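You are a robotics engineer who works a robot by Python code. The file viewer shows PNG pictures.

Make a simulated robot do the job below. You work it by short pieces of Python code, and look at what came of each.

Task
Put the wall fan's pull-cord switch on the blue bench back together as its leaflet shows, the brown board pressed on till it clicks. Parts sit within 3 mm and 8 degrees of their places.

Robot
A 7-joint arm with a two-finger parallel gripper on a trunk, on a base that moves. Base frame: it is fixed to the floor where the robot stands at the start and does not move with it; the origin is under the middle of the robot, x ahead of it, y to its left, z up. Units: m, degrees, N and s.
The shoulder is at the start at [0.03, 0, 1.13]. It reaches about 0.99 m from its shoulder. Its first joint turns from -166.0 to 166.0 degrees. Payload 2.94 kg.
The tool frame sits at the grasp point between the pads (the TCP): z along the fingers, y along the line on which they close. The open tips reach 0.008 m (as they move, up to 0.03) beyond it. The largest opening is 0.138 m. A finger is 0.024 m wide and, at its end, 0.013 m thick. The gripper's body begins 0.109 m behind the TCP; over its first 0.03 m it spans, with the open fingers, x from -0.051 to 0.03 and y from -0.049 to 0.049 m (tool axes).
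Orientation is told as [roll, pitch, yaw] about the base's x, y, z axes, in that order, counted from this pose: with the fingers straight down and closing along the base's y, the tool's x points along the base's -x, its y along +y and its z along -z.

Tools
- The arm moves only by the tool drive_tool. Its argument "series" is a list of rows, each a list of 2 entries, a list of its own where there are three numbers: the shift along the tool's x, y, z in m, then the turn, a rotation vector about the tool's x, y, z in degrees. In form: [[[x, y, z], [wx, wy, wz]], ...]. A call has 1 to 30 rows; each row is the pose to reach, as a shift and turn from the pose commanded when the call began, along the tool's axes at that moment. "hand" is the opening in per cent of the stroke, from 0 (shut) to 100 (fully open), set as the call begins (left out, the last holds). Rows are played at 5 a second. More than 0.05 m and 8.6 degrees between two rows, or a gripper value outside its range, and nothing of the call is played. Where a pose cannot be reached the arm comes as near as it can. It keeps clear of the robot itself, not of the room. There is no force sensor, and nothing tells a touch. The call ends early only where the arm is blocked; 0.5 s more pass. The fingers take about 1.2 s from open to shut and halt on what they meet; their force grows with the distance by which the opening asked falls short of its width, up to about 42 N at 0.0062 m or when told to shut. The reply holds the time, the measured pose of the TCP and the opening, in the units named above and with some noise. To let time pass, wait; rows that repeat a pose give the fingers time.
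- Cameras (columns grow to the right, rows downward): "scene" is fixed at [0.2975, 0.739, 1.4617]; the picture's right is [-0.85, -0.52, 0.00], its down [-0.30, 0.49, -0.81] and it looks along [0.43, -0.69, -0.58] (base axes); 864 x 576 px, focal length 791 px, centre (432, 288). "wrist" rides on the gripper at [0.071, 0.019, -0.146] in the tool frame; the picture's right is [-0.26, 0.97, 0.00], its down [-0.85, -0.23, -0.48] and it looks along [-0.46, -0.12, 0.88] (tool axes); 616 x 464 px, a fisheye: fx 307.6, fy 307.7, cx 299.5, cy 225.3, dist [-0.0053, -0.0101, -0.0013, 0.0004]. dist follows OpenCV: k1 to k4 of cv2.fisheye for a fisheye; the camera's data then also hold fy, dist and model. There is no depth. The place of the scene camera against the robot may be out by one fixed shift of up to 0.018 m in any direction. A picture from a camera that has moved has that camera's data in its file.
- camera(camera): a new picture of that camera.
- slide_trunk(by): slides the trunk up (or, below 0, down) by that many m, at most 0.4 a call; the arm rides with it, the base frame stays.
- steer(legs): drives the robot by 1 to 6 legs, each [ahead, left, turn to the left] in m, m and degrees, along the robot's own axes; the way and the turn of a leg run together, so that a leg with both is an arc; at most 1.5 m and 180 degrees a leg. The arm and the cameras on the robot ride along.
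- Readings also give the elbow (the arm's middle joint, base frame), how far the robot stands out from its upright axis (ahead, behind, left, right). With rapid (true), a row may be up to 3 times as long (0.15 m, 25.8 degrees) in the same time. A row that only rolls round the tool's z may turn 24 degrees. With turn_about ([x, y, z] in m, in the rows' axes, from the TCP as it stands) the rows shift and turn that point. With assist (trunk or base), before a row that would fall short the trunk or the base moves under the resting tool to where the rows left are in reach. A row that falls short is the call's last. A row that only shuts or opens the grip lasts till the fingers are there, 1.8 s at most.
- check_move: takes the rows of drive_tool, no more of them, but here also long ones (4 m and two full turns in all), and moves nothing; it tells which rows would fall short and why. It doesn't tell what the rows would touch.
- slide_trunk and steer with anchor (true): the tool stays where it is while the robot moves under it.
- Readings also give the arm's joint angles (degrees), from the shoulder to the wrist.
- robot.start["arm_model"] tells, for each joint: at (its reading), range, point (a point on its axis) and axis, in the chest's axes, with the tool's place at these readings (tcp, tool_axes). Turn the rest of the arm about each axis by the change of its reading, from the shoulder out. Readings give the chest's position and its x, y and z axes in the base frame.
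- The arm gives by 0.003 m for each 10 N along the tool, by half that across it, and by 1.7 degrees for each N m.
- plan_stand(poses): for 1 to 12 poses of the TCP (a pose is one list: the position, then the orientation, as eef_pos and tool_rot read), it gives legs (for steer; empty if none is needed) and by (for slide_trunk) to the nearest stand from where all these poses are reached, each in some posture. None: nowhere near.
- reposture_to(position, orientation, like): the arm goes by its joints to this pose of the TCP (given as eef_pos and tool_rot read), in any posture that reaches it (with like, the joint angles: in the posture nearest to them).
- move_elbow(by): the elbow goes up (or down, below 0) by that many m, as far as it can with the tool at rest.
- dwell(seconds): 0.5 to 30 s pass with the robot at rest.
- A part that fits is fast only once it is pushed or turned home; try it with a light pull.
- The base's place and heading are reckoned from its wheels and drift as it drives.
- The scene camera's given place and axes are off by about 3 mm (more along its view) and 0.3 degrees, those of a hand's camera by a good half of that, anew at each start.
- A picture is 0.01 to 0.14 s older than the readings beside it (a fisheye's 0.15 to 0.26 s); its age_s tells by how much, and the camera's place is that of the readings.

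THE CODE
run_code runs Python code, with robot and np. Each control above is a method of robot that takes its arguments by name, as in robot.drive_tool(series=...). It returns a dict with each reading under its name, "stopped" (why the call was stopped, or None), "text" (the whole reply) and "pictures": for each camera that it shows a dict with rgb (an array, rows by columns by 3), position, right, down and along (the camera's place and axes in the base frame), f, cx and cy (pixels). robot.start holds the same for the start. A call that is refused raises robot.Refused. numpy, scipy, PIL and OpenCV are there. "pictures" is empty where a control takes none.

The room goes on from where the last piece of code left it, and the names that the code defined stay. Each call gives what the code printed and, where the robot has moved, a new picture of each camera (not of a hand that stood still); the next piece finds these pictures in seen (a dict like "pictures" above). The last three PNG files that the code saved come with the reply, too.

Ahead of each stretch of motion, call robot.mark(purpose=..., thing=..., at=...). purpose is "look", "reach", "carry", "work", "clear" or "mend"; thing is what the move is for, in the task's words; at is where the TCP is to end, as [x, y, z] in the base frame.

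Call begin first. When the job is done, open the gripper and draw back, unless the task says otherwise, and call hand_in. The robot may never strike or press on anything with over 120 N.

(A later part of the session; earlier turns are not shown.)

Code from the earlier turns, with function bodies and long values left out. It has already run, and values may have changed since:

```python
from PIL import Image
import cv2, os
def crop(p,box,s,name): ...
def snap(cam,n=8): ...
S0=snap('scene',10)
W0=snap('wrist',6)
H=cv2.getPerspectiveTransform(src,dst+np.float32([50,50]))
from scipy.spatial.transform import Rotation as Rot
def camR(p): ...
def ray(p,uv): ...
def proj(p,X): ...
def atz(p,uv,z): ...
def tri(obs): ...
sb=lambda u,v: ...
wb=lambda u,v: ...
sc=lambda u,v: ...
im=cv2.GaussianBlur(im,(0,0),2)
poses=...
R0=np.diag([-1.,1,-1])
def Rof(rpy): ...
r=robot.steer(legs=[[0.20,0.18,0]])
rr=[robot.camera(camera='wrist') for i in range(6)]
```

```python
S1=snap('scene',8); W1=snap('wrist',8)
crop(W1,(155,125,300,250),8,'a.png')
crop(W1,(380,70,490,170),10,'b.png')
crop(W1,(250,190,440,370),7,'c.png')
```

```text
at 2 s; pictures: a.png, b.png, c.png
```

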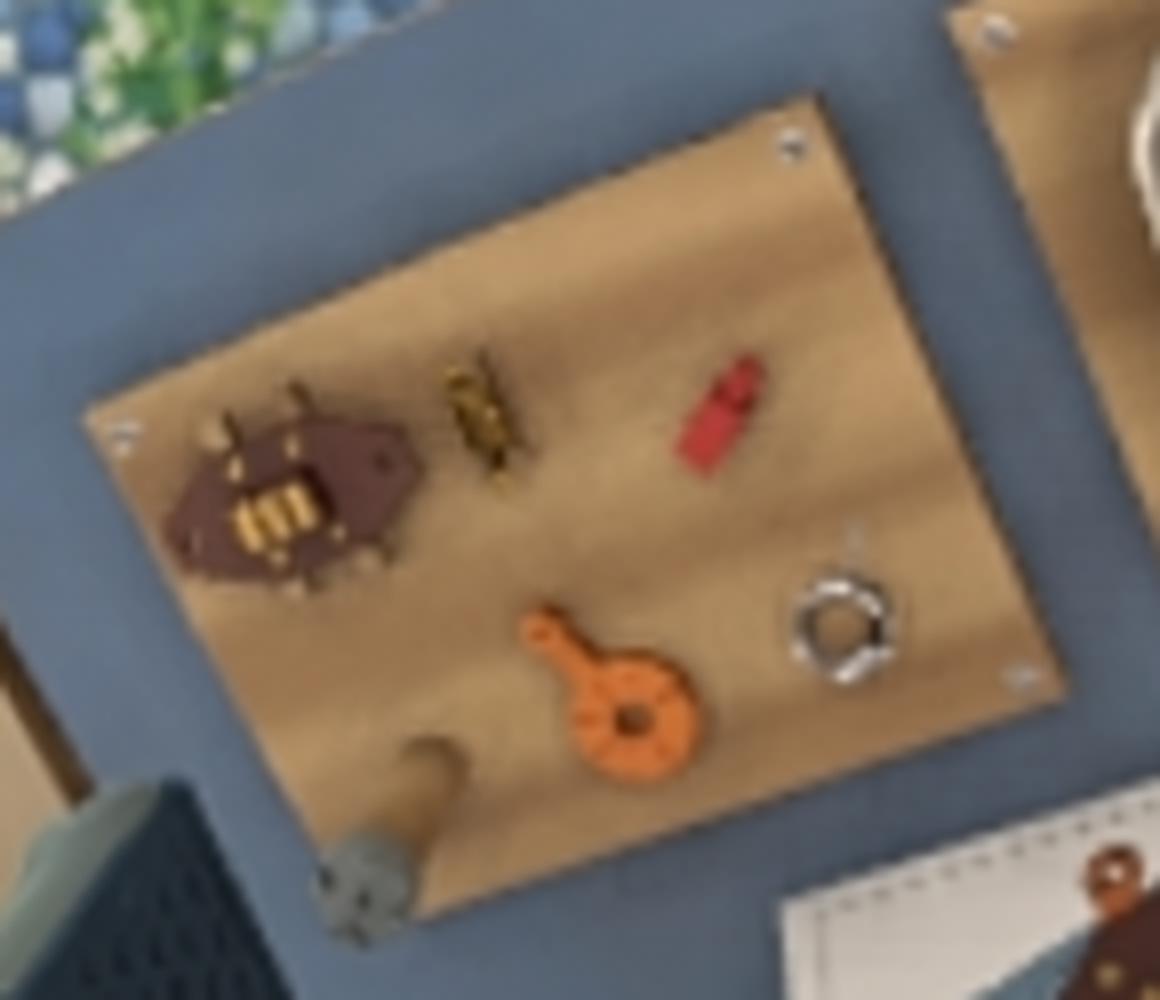

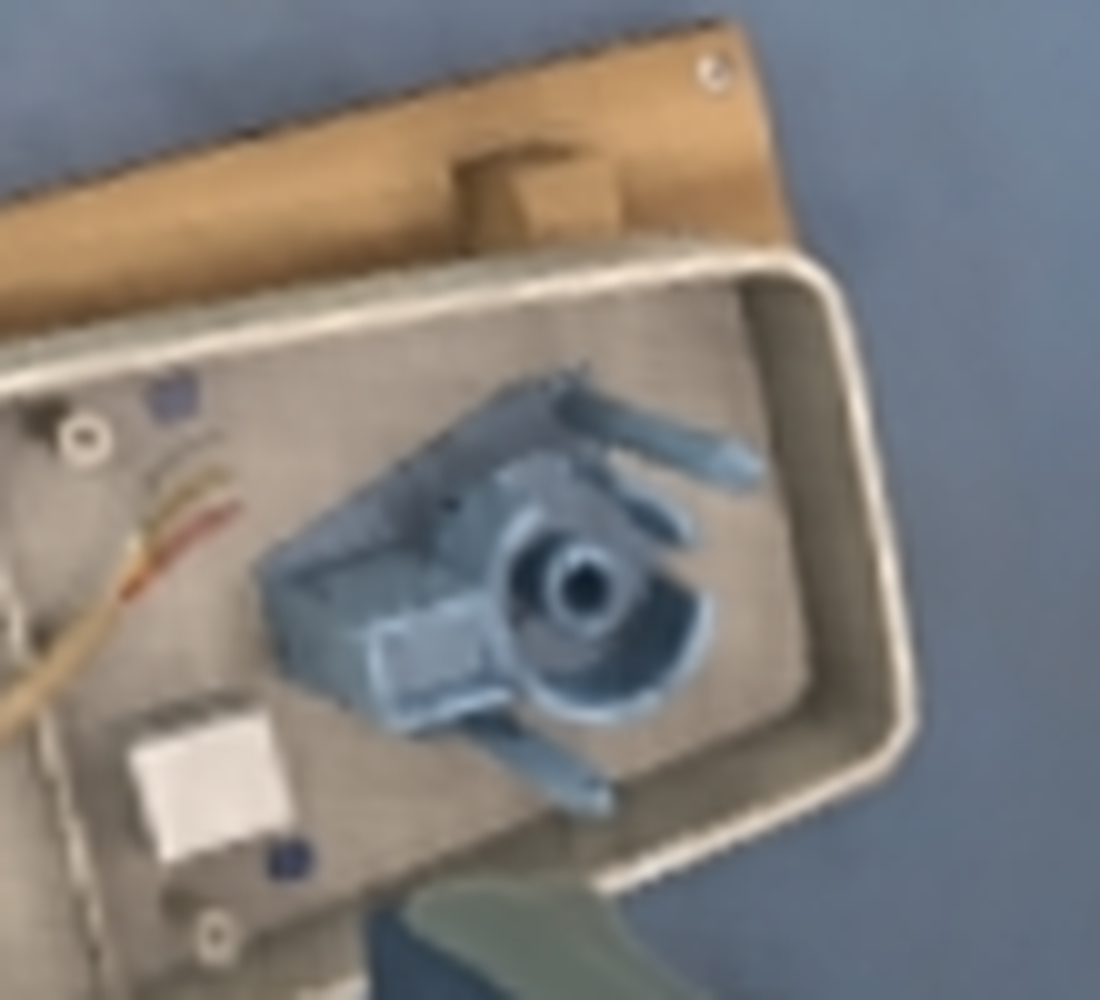

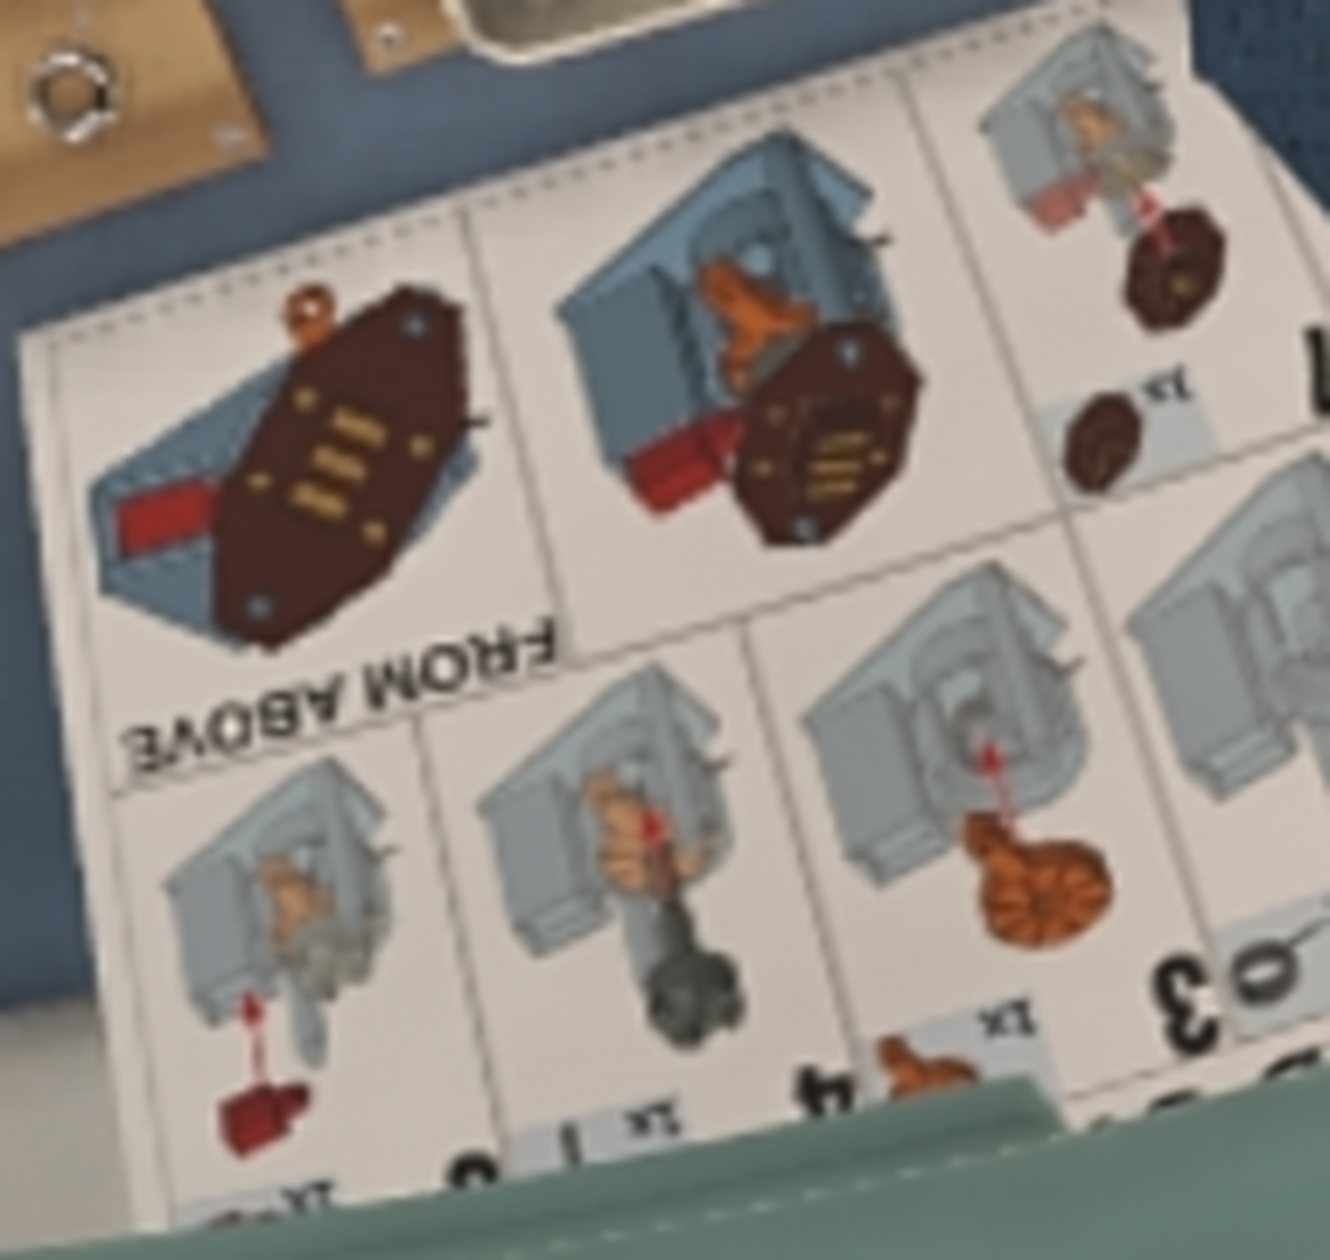

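```python
def cm(x0,y0,s): return lambda u,v:np.array((x0+u/s-.5,y0+v/s-.5))
w1a=cm(155,125,8); w1b=cm(380,70,10); s12=cm(225,440,12); s10=cm(370,240,10)
for n,a,b,c in [('s1',sb(1094,467),wb(98,425),w1a(122,434)),('s2',sb(712,1005),wb(443,315),w1a(791,146)),('s3',sb(45,785),wb(492,525),w1a(1021,678)),
  ('lever',sb(392,527),wb(329,546),w1a(633,717)),('spring',sb(270,695),wb(425,510),w1a(842,630)),('rotor',sb(540,148),wb(235,638),w1a(365,893)),('pin',s12(485,610),wb(1076,278),w1b(752,467))]:
    print(n,*tri([(S0,a),(W1,c)]),*tri([(W0,b),(W1,c)]))
for n,a,c in [('pinfar',s12(310,103),w1b(603,800)),('boss',s12(440,652),w1b(583,587)),('towerBL',s12(668,130),w1b(392,728)),('towerBR',s12(825,203),w1b(365,627)),('towerFL',s12(505,310),w1b(510,695))]:
    print(n,*tri([(S0,a),(W1,c)]))
print(atz(S0,s10(187,965),0.822),atz(S0,s10(295,1095),0.819))
crop(S1,(335,0,505,185),6,'a.png')
crop(W1,(400,140,560,340),6,'b.png')
crop(W1,(70,200,220,390),6,'c.png')
```

```text
s1 [ 0.6612 -0.0388  0.8334] [array([-0.6,  0. ]), array([-0.3, -0.3])] [ 0.6684 -0.0556  0.8018] [array([-0. ,  0.1]), array([ 0. , -0.1])]
s2 [0.648  0.1258 0.8281] [array([0., 0.]), array([0., 0.])] [0.652  0.1212 0.8038] [array([-0.2,  0.3]), array([ 0.2, -0.3])]
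s3 [0.7779 0.1375 0.8277] [array([1.1, 0.4]), array([0.5, 0.7])] [0.7878 0.1323 0.8017] [array([-0. ,  0.1]), array([ 0. , -0.1])]
lever [0.7584 0.054  0.8398] [array([0.9, 0.2]), array([0.4, 0.5])] [0.7698 0.0426 0.8088] [array([-0.1,  0.1]), array([ 0.1, -0.1])]
spring [0.7516 0.105  0.8375] [array([0.7, 0.2]), array([0.3, 0.4])] [0.7635 0.0967 0.8054] [array([-0.,  0.]), array([ 0., -0.])]
rotor [0.7566 0.0049 0.8976] [array([0.6, 0.2]), array([0.3, 0.4])] [ 0.7715 -0.0132  0.8625] [array([-0.2,  0.3]), array([ 0.2, -0.4])]
pin [0.6583 0.4256 0.9219] [array([1.8, 0.7]), array([0.7, 1. ])] [0.6638 0.4369 0.8957] [array([ 0.4, -0.3]), array([-0.4,  0.5])]
pinfar [0.7025 0.3955 0.9221] [array([1.6, 0.8]), array([0.6, 1. ])]
boss [0.6809 0.4108 0.888 ] [array([2. , 0.8]), array([0.7, 1.1])]
towerBL [0.6914 0.3707 0.9031] [array([1.2, 0.5]), array([0.5, 0.7])]
towerBR [0.6763 0.3693 0.9019] [array([1.5, 0.6]), array([0.6, 0.9])]
towerFL [0.6906 0.3907 0.9017] [array([1.4, 0.6]), array([0.5, 0.8])]
[0.7612 0.0931 0.822 ] [0.7371 0.1045 0.819 ]
at 2 s; pictures: a.png, b.png, c.png
```

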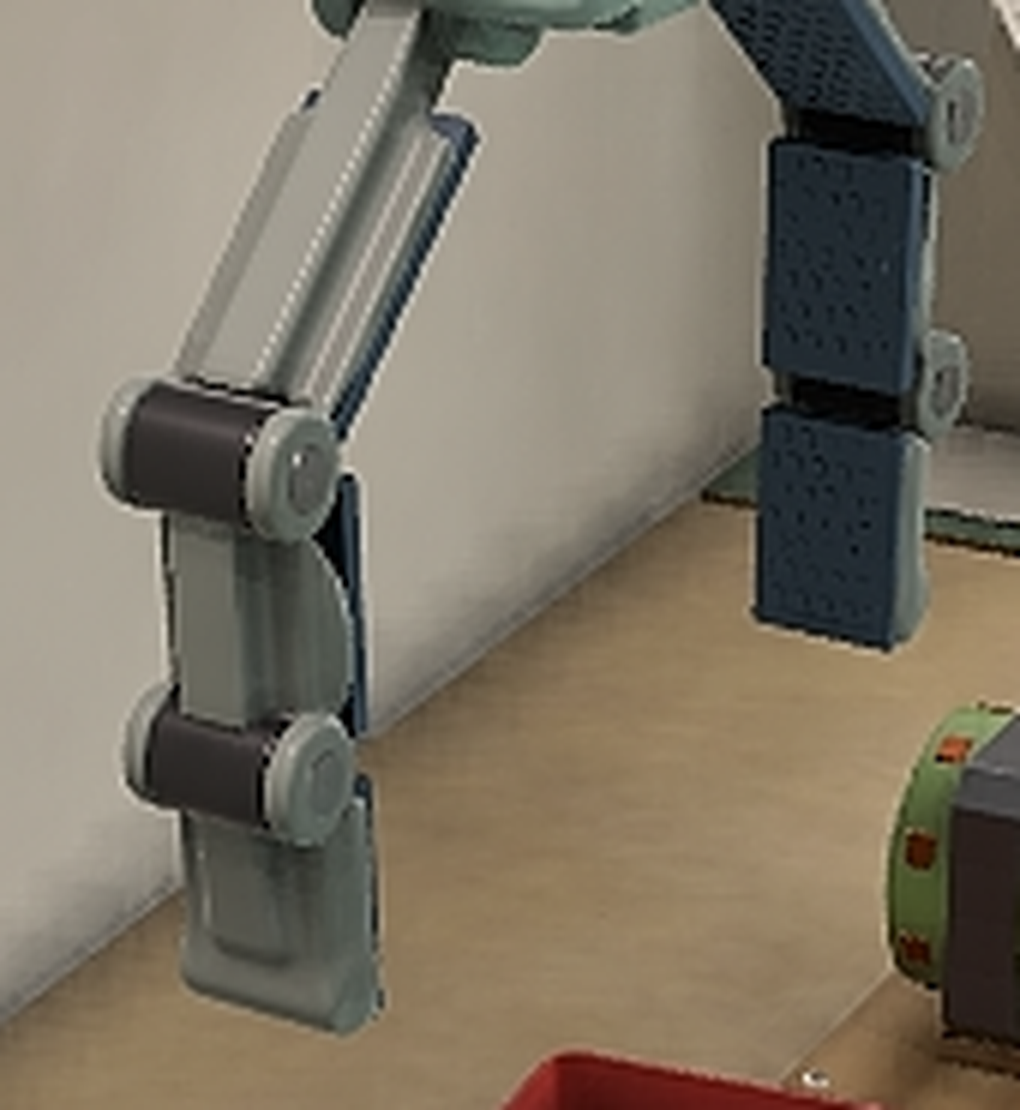

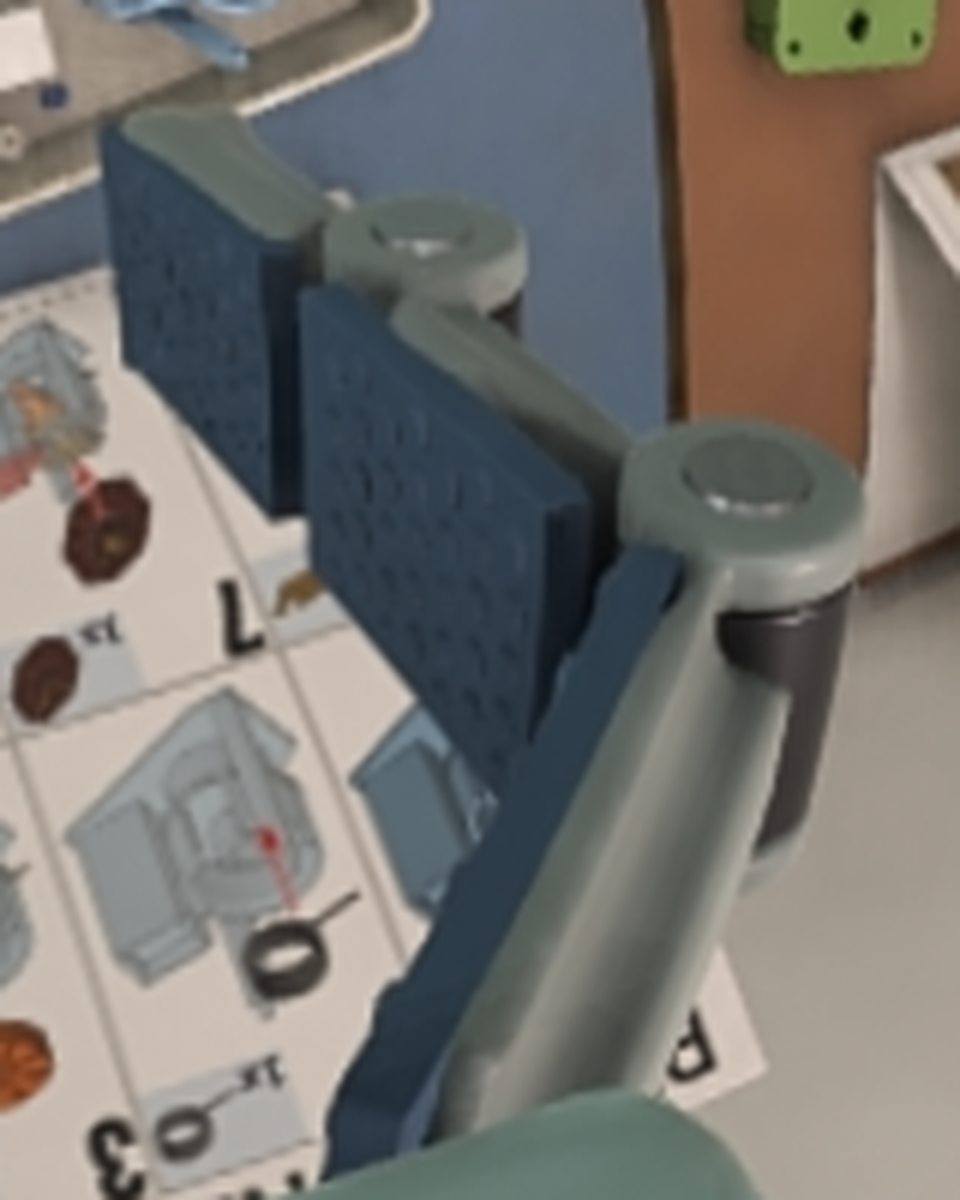

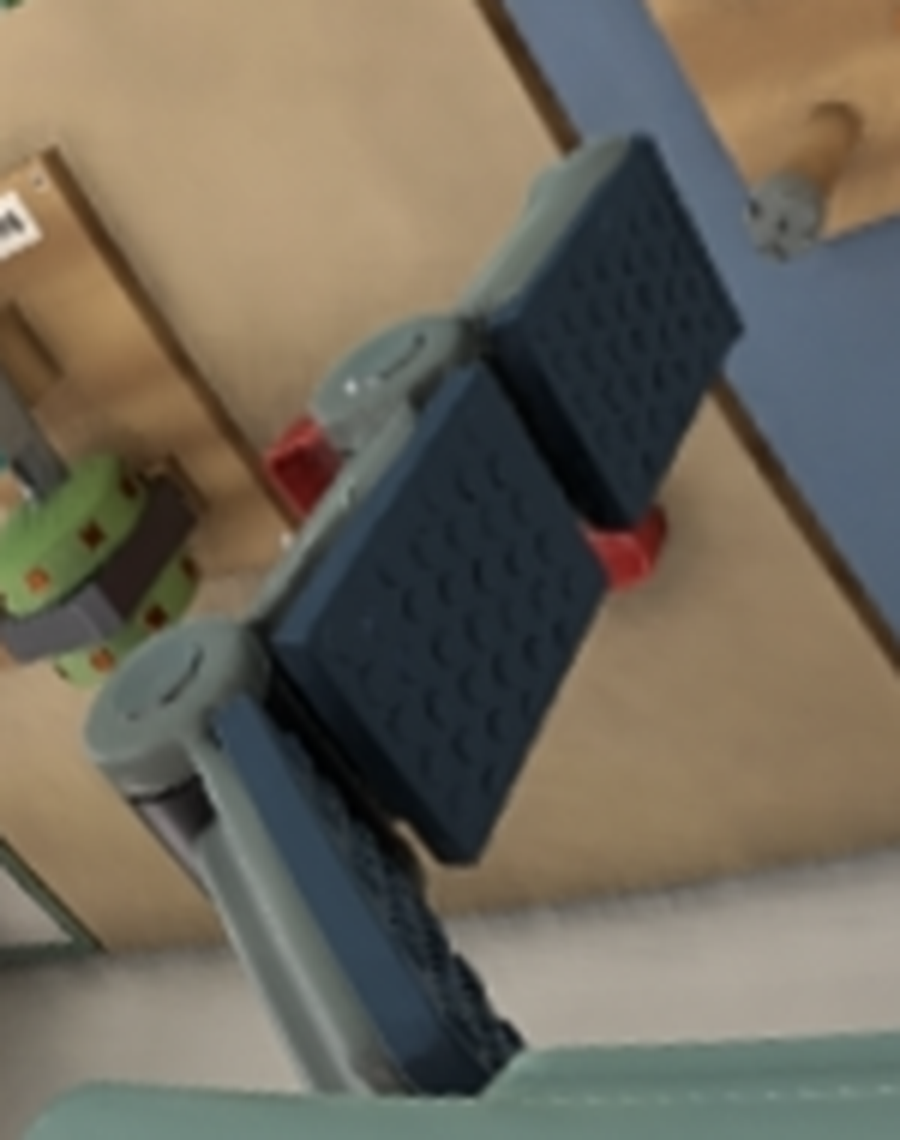

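```python
from scipy.ndimage import gaussian_filter1d
CMD={'p':np.array([0.6305,0.2088,1.1738]),'R':Rof([0,0,0.1])}
LOG=[]
def rows_from(P,Rs):
    out=[]
    for p,R in zip(P,Rs):
        out.append([list(map(float,CMD['R'].T@(p-CMD['p']))),list(map(float,Rot.from_matrix(CMD['R'].T@R).as_rotvec(degrees=True)))])
    return out
def cur_rpy():
    return Rot.from_matrix(CMD['R']@R0.T).as_euler('xyz',degrees=True)
def plan(wps,v=0.2,w=38,blend=0.02,acc=0.5,vend=None):
    # wps: list of (pos, yaw or rpy[, vmax])
    Q=[np.r_[CMD['p'],cur_rpy()]];V=[]
    for wp in wps:
        o=wp[1]; o=[0,0,o] if np.isscalar(o) else o
        Q.append(np.r_[wp[0],o]); V.append(wp[2] if len(wp)>2 else v)
    Q=np.array(Q,float)
    k=v/w
    sc_=np.array([1,1,1,k,k,k])
    pts=[];vs=[]
    L=[max(np.linalg.norm((Q[i+1]-Q[i])*sc_),1e-9) for i in range(len(Q)-1)]
    start=Q[0]
    for i in range(len(L)):
        b=0 if i==len(L)-1 else min(blend,L[i]*.5,L[i+1]*.5)
        e=Q[i+1]-(Q[i+1]-Q[i])*b/L[i]
        for t in np.linspace(0,1,200,endpoint=False): pts.append(start+(e-start)*t); vs.append(V[i])
        if b>0:
            s=Q[i+1]+(Q[i+2]-Q[i+1])*b/L[i+1]
            for t in np.linspace(0,1,60,endpoint=False): pts.append((1-t)**2*e+2*t*(1-t)*Q[i+1]+t*t*s); vs.append(V[i]+(V[i+1]-V[i])*t)
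            start=s
    pts.append(Q[-1]); vs.append(V[-1]); pts=np.array(pts); vs=np.array(vs)
    d=np.diff(pts,axis=0); ds=np.maximum(np.linalg.norm(d[:,:3],axis=1),np.linalg.norm(d[:,3:],axis=1)*k)+1e-12
    vs[0]=vs[-1]=0.004
    for i in range(1,len(vs)): vs[i]=min(vs[i],np.sqrt(vs[i-1]**2+2*acc*ds[i-1]))
    for i in range(len(vs)-2,-1,-1): vs[i]=min(vs[i],np.sqrt(vs[i+1]**2+2*acc*ds[i]))
    T=np.r_[0,np.cumsum(ds/((vs[1:]+vs[:-1])/2))]
    n=max(1,int(np.ceil(T[-1]/0.2)))
    tt=np.linspace(0,T[-1],n+1)[1:]
    X=np.array([np.interp(tt,T,pts[:,j]) for j in range(6)]).T
    return X[:,:3],[Rof(x[3:]) for x in X]
def go(wps,hand=None,hold=0,check=False,**kw):
    P,Rs=plan(wps,**kw)
    P=list(P)+[P[-1]]*hold; Rs=Rs+[Rs[-1]]*hold
    assert len(P)<=30,len(P)
    rows=rows_from(P,Rs)
    if check: return robot.check_move(series=rows)['text']
    a={} if hand is None else {'hand':float(hand)}
    r=robot.drive_tool(series=rows,**a)
    CMD['p']=np.array(P[-1]);CMD['R']=Rs[-1]
    report(r,len(rows)); return r
def report(r,n=0):
    w=r['pictures'].get('wrist') or robot.camera(camera='wrist')['pictures']['wrist']
    LOG.append((dict(CMD),{k:v for k,v in r.items() if k!='pictures'},{k:v for k,v in w.items() if k!='rgb'}))
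    print('rows',n,'t',r['time'],'stopped',r['stopped'],'cmd',CMD['p'],cur_rpy().round(2),'eef',r['eef_pos'],r['tool_rot'],'w',r['gripper_width'],'\n  j',r['joint angles'],'chest',r['chest position'],'cam off',CMD['R'].T@(w['position']-CMD['p']))
def grip(hand,n=1):
    r=robot.drive_tool(series=[[[0,0,0],[0,0,0]]]*n,hand=float(hand)); report(r,n); return r
print(go([([0.745,0.095,0.90],-5)],check=True))
robot.mark(purpose="reach",thing="spring",at=[0.745,0.095,0.90])
r=go([([0.745,0.095,0.90],-5)],hand=26)
W2=snap('wrist',6);S2=snap('scene',6)
crop(W2,(100,60,420,300),4,'a.png')
crop(S2,(330,180,520,400),5,'b.png')
```

```text
every row is in reach
rows 10 t 4.9 stopped None cmd [0.745 0.095 0.9  ] [ 0.  0. -5.] eef [0.7459, 0.0943, 0.9019] [0.1, 0.1, -4.8] w 0.036 
  j [16.0, 38.1, 7.7, 96.5, -6.5, 46.0, -0.6] chest [0.2018, 0.1872, 1.1291] cam off [ 0.0707  0.0173 -0.1477]
at 5 s; pictures: scene, wrist, a.png, b.png
```

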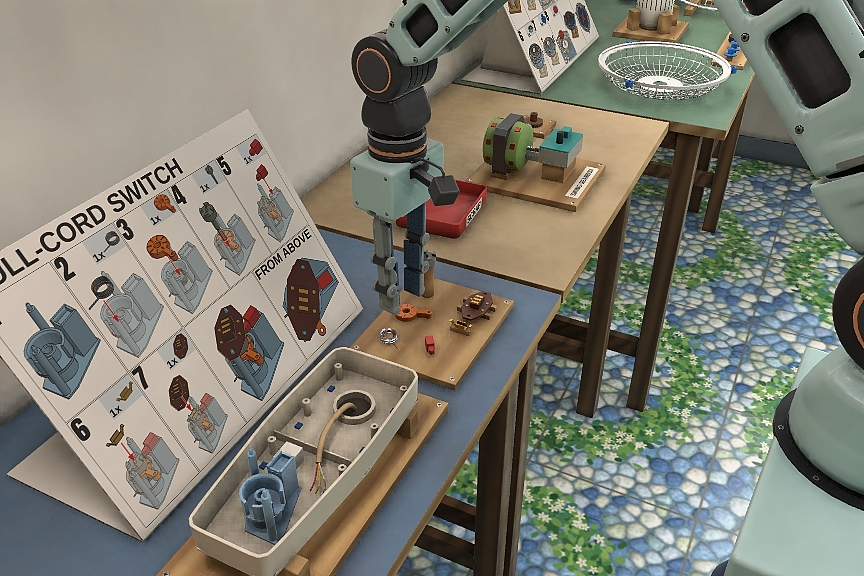

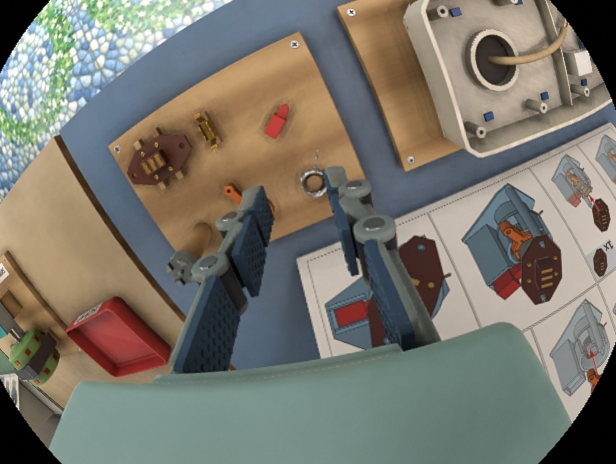

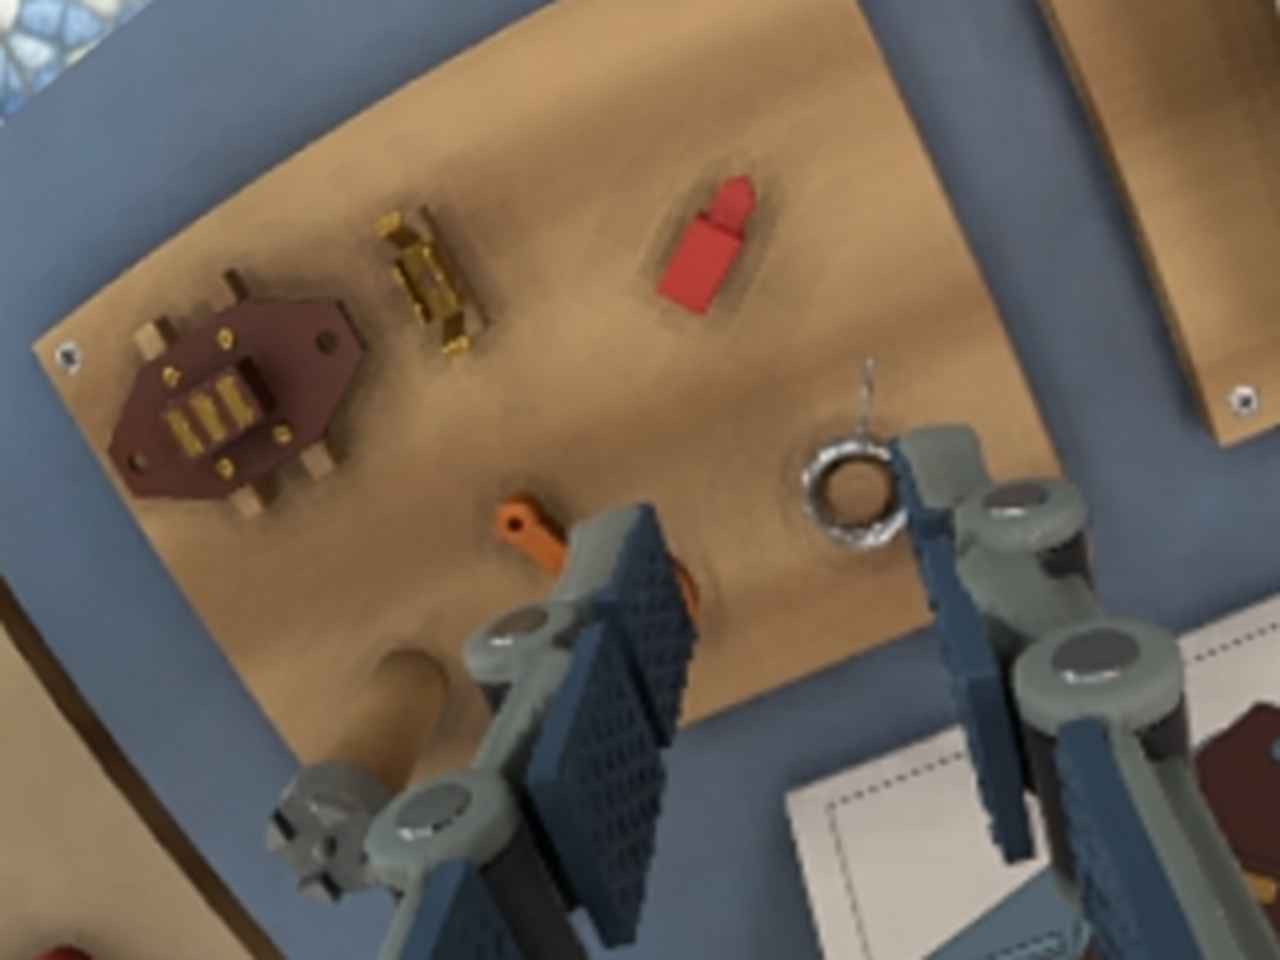

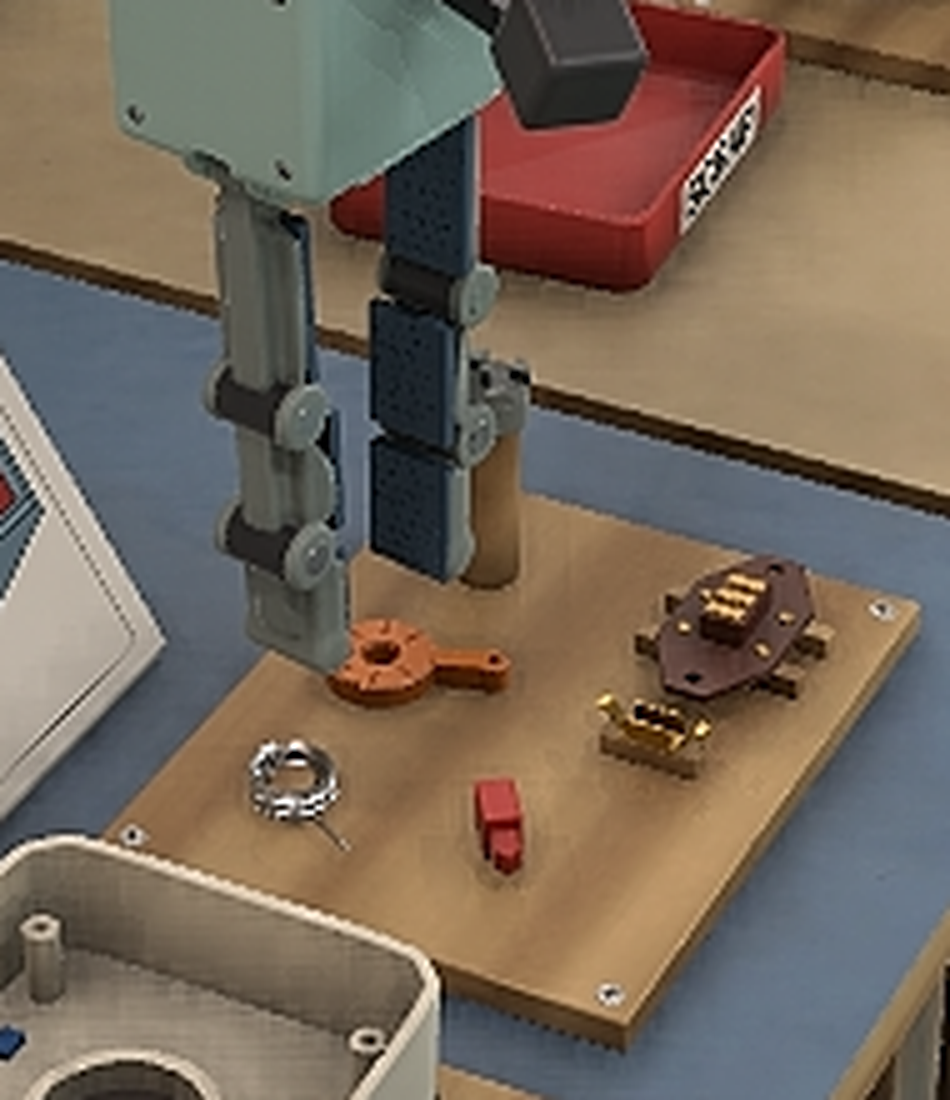

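```python
from PIL import ImageDraw
def patches(items,name,h=12,s=10,cols=5):
    n=len(items);rows=(n+cols-1)//cols;sz=(2*h)*s
    out=Image.new('RGB',(cols*sz,rows*sz))
    for i,(p,uv,lab) in enumerate(items):
        M=np.array([[1/s,0,uv[0]-(sz/2-.5)/s],[0,1/s,uv[1]-(sz/2-.5)/s]])
        im=Image.fromarray(cv2.warpAffine(p['rgb'],M,(sz,sz),flags=cv2.INTER_CUBIC|cv2.WARP_INVERSE_MAP))
        d=ImageDraw.Draw(im);c=sz/2-.5
        for a,b in[((c-25,c),(c-8,c)),((c+8,c),(c+25,c)),((c,c-25),(c,c-8)),((c,c+8),(c,c+25))]: d.line([a,b],fill=(0,255,0))
        d.point((c,c),fill=(0,255,0))
        d.text((3,3),f"{lab} {uv[0]:.1f},{uv[1]:.1f}",fill=(255,255,0)); d.rectangle([0,0,sz-1,sz-1],outline=(0,0,0))
        out.paste(im,((i%cols)*sz,(i//cols)*sz))
    out.save(name)
def blob(p,uv,r=4):
    # centroid of grey (unsaturated) screw head on wood
    uv=np.array(uv,float)
    for it in range(4):
        x0,y0=np.round(uv).astype(int);R=int(r+3)
        P=p['rgb'][y0-R:y0+R+1,x0-R:x0+R+1].astype(float)
        yy,xx=np.mgrid[y0-R:y0+R+1,x0-R:x0+R+1]
        sat=(P[...,0]-P[...,2]); d=np.hypot(xx-uv[0],yy-uv[1])
        bg=np.median(sat[(d>r)&(d<r+2)])
        w=np.clip(bg-sat-12,0,None)*(d<=r)
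        uv=np.array([(w*xx).sum(),(w*yy).sum()])/w.sum()
    return uv
OBS={}
def add(n,v,uv): OBS.setdefault(n,{})[v]=np.array(uv,float)
VIEWS={'S':S0,'W0':W0,'W1':W1,'W2':W2}
for n,v,uv,r_ in [('s1','S',sb(1094,467),3),('s2','S',sb(712,1005),3.5),('s3','S',sb(45,785),3),('s1','W0',wb(98,425),2.5),('s2','W0',wb(443,315),2.5),('s3','W0',wb(492,525),2.5),
  ('s1','W1',w1a(122,434),2.5),('s2','W1',w1a(791,146),2.7),('s3','W1',w1a(1021,678),2.7),('s1','W2',(116.6,148.8),4.5),('s2','W2',(294,43.5),5),
  ('t1','S',(440,404),3.5),('t1','W0',wb(533,272),2.5),('t1','W1',w1a(996,33),3),('t1','W2',(351,11.5),5),('t2','W2',(410.5,159.7),5),('t2','W1',(305.2,195),2.7),('t2','W0',wb(571,482),2.3),
  ('t3','W1',w1b(714,72),2.7),('t3','W0',wb(1047,98),2.3),('t4','S',(167,573),0)]:
    if r_: add(n,v,blob(VIEWS[v],uv,r_))
patches([(VIEWS[v],uv,n+v) for n in OBS for v,uv in OBS[n].items()],'a.png',h=8,s=14,cols=7)
crop(W2,(230,155,380,285),8,'b.png')
crop(S2,(370,255,435,325),14,'c.png')
```

```text
code9:24: RuntimeWarning: invalid value encountered in divide
  uv=np.array([(w*xx).sum(),(w*yy).sum()])/w.sum()
code9:18: RuntimeWarning: invalid value encountered in cast
  x0,y0=np.round(uv).astype(int);R=int(r+3)
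code9:19: RuntimeWarning: overflow encountered in scalar subtract
  P=p['rgb'][y0-R:y0+R+1,x0-R:x0+R+1].astype(float)
code9:20: RuntimeWarning: overflow encountered in scalar subtract
  yy,xx=np.mgrid[y0-R:y0+R+1,x0-R:x0+R+1]
numpy/lib/_index_tricks_impl.py:166: RuntimeWarning: overflow encountered in scalar subtract
  math.ceil((stop - start) / step))
Traceback (most recent call last):
  File "code9", line 33, in <module>
    if r_: add(n,v,blob(VIEWS[v],uv,r_))
                   ~~~~^^^^^^^^^^^^^^^^
  File "code9", line 22, in blob
    bg=np.median(sat[(d>r)&(d<r+2)])
                 ~~~^^^^^^^^^^^^^^^
IndexError: boolean index did not match indexed array along axis 0; size of axis is 0 but size of corresponding boolean axis is 11
at 5 s; pictures: none, as the robot has not moved
```

```python
print(OBS)
for n,v,uv,r_ in [('t3','W1',w1b(714,72),2.7),('t3','W0',wb(1047,98),2.3)]:
    add(n,v,blob(VIEWS[v],uv,r_))
patches([(VIEWS[v],uv,n+v) for n in OBS for v,uv in OBS[n].items()],'a.png',h=8,s=14,cols=7)
crop(W2,(230,155,380,285),8,'b.png')
crop(S2,(370,255,435,325),14,'c.png')
```

```text
{'s1': {'S': array([506.3951, 301.0926]), 'W0': array([294.082 , 245.7869])}, 's2': {'S': array([451.5953, 378.4772]), 'W0': array([379.8556, 218.0667])}, 's3': {'S': array([355.9817, 346.9267])}}
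at 5 s; pictures: a.png, b.png, c.png
```

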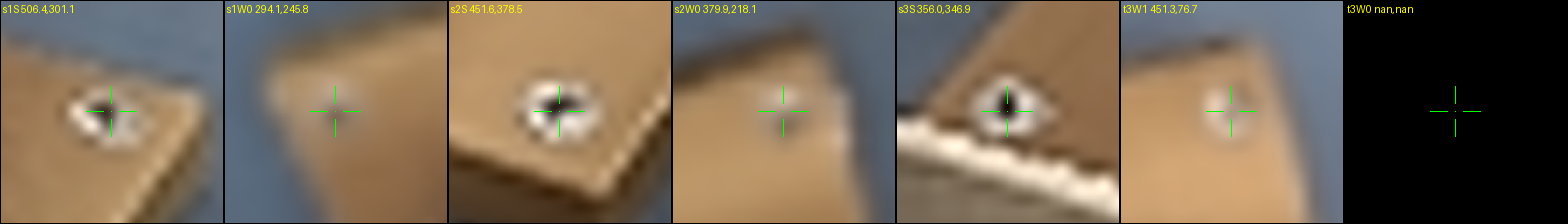

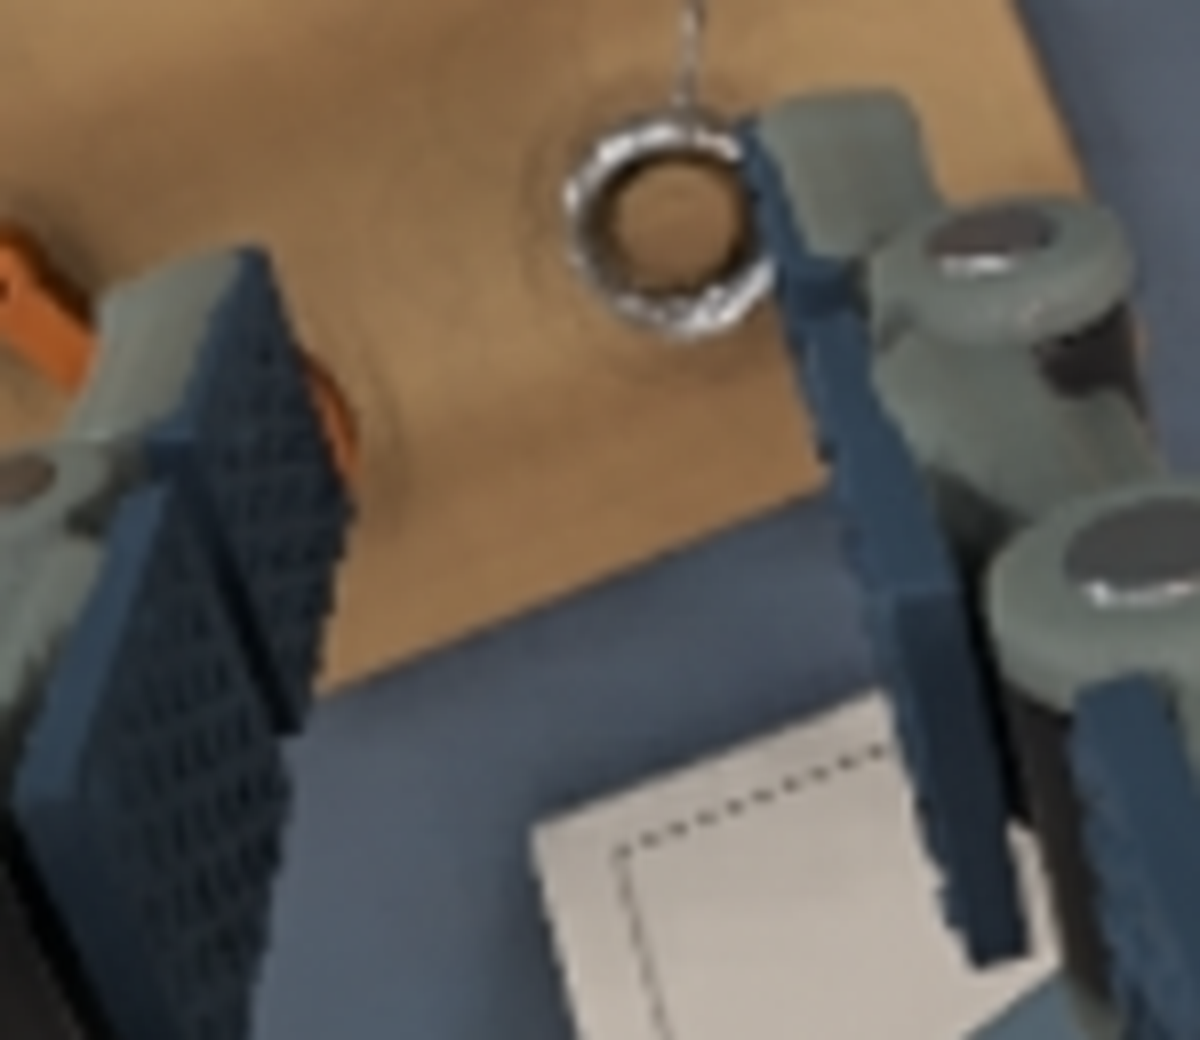

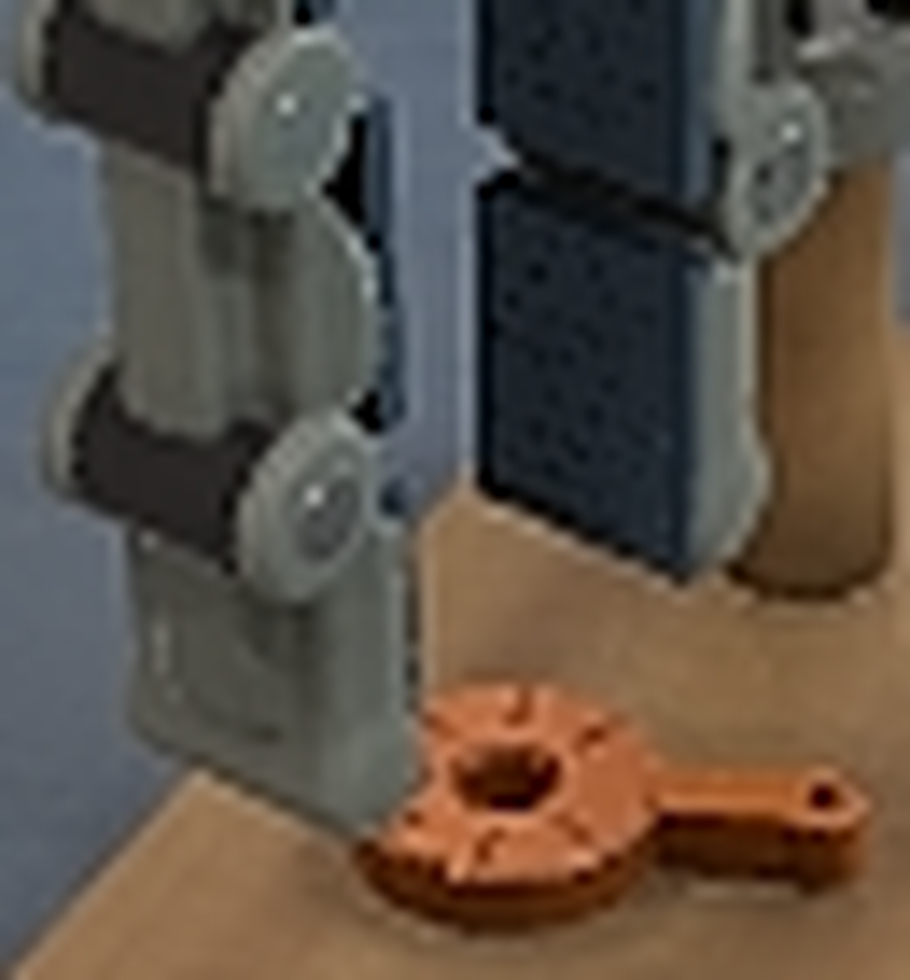

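```python
def blob(p,uv,r=4):
    uv=np.array(uv,float)
    for it in range(4):
        x0,y0=np.round(uv).astype(int);R=int(r+3)
        P=p['rgb'][y0-R:y0+R+1,x0-R:x0+R+1].astype(float)
        yy,xx=np.mgrid[y0-R:y0+R+1,x0-R:x0+R+1]
        sat=(P[...,0]-P[...,2]); d=np.hypot(xx-uv[0],yy-uv[1])
        bg=np.median(sat[(d>r)&(d<r+1.5)])
        w=np.clip(bg-sat-12,0,None)*(d<=r)
        if w.sum()<=0: return uv
        uv=np.array([(w*xx).sum(),(w*yy).sum()])/w.sum()
    return uv
OBS={}
for n,v,uv,r_ in [('s1','S',sb(1094,467),3),('s2','S',sb(712,1005),3.5),('s3','S',sb(45,785),3),
  ('s1','W1',w1a(122,434),2.2),('s2','W1',w1a(791,146),2.5),('s3','W1',w1a(1021,678),2.5),('s1','W2',(116.6,148.8),4.2),('s2','W2',(294,43.5),5),
  ('t1','S',(440,404),3.5),('t1','W1',w1a(996,33),3),('t1','W2',(351,11.5),5),('t2','W2',(410.5,159.7),5),('t2','W1',(305.2,195),2.7)]:
    add(n,v,blob(VIEWS[v],uv,r_))
w2a=cm(100,60,4); w2b=cm(230,155,8); s2c=cm(370,255,14)
add('eye','S',s10(590,719));add('eye','W2',w2a(515,523));add('eye','W1',w1a(542,633))
add('bh1','S',s10(987,754));add('bh1','W2',w2a(327,342));add('bh1','W1',w1a(383,463))
add('bh2','S',s10(1152,539));add('bh2','W2',w2a(137,461))
add('pw1','S',s10(552,961));add('pw1','W2',w2a(702,314))
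add('pw2','S',s10(627,959));add('pw2','W2',w2a(659,292))
add('legend','S',s10(296,1097));add('legend','W2',w2a(870,360))
add('lc','S',(362.8,307.6));add('lc','W2',w2a(787,796));add('lc','W1',cm(250,190,7)(19,335))
add('pinN','S',s12(485,610));add('pinN','W1',w1b(752,467))
add('pinF','S',s12(310,103));add('pinF','W1',w1b(603,800))
add('boss','S',s12(440,652));add('boss','W1',w1b(583,587))
add('b1','S',(338.3,365.7));add('b1','W2',(481,129.7))
add('b2','S',(403,387.5));add('b2','W2',(446.5,12.5))
add('b3','S',(306,401.7));add('b3','W2',(543,106.7))
patches([(VIEWS[v],uv,n+v) for n in OBS for v,uv in OBS[n].items()],'a.png',h=8,s=12,cols=8)
```

```text
at 5 s; pictures: a.png
```

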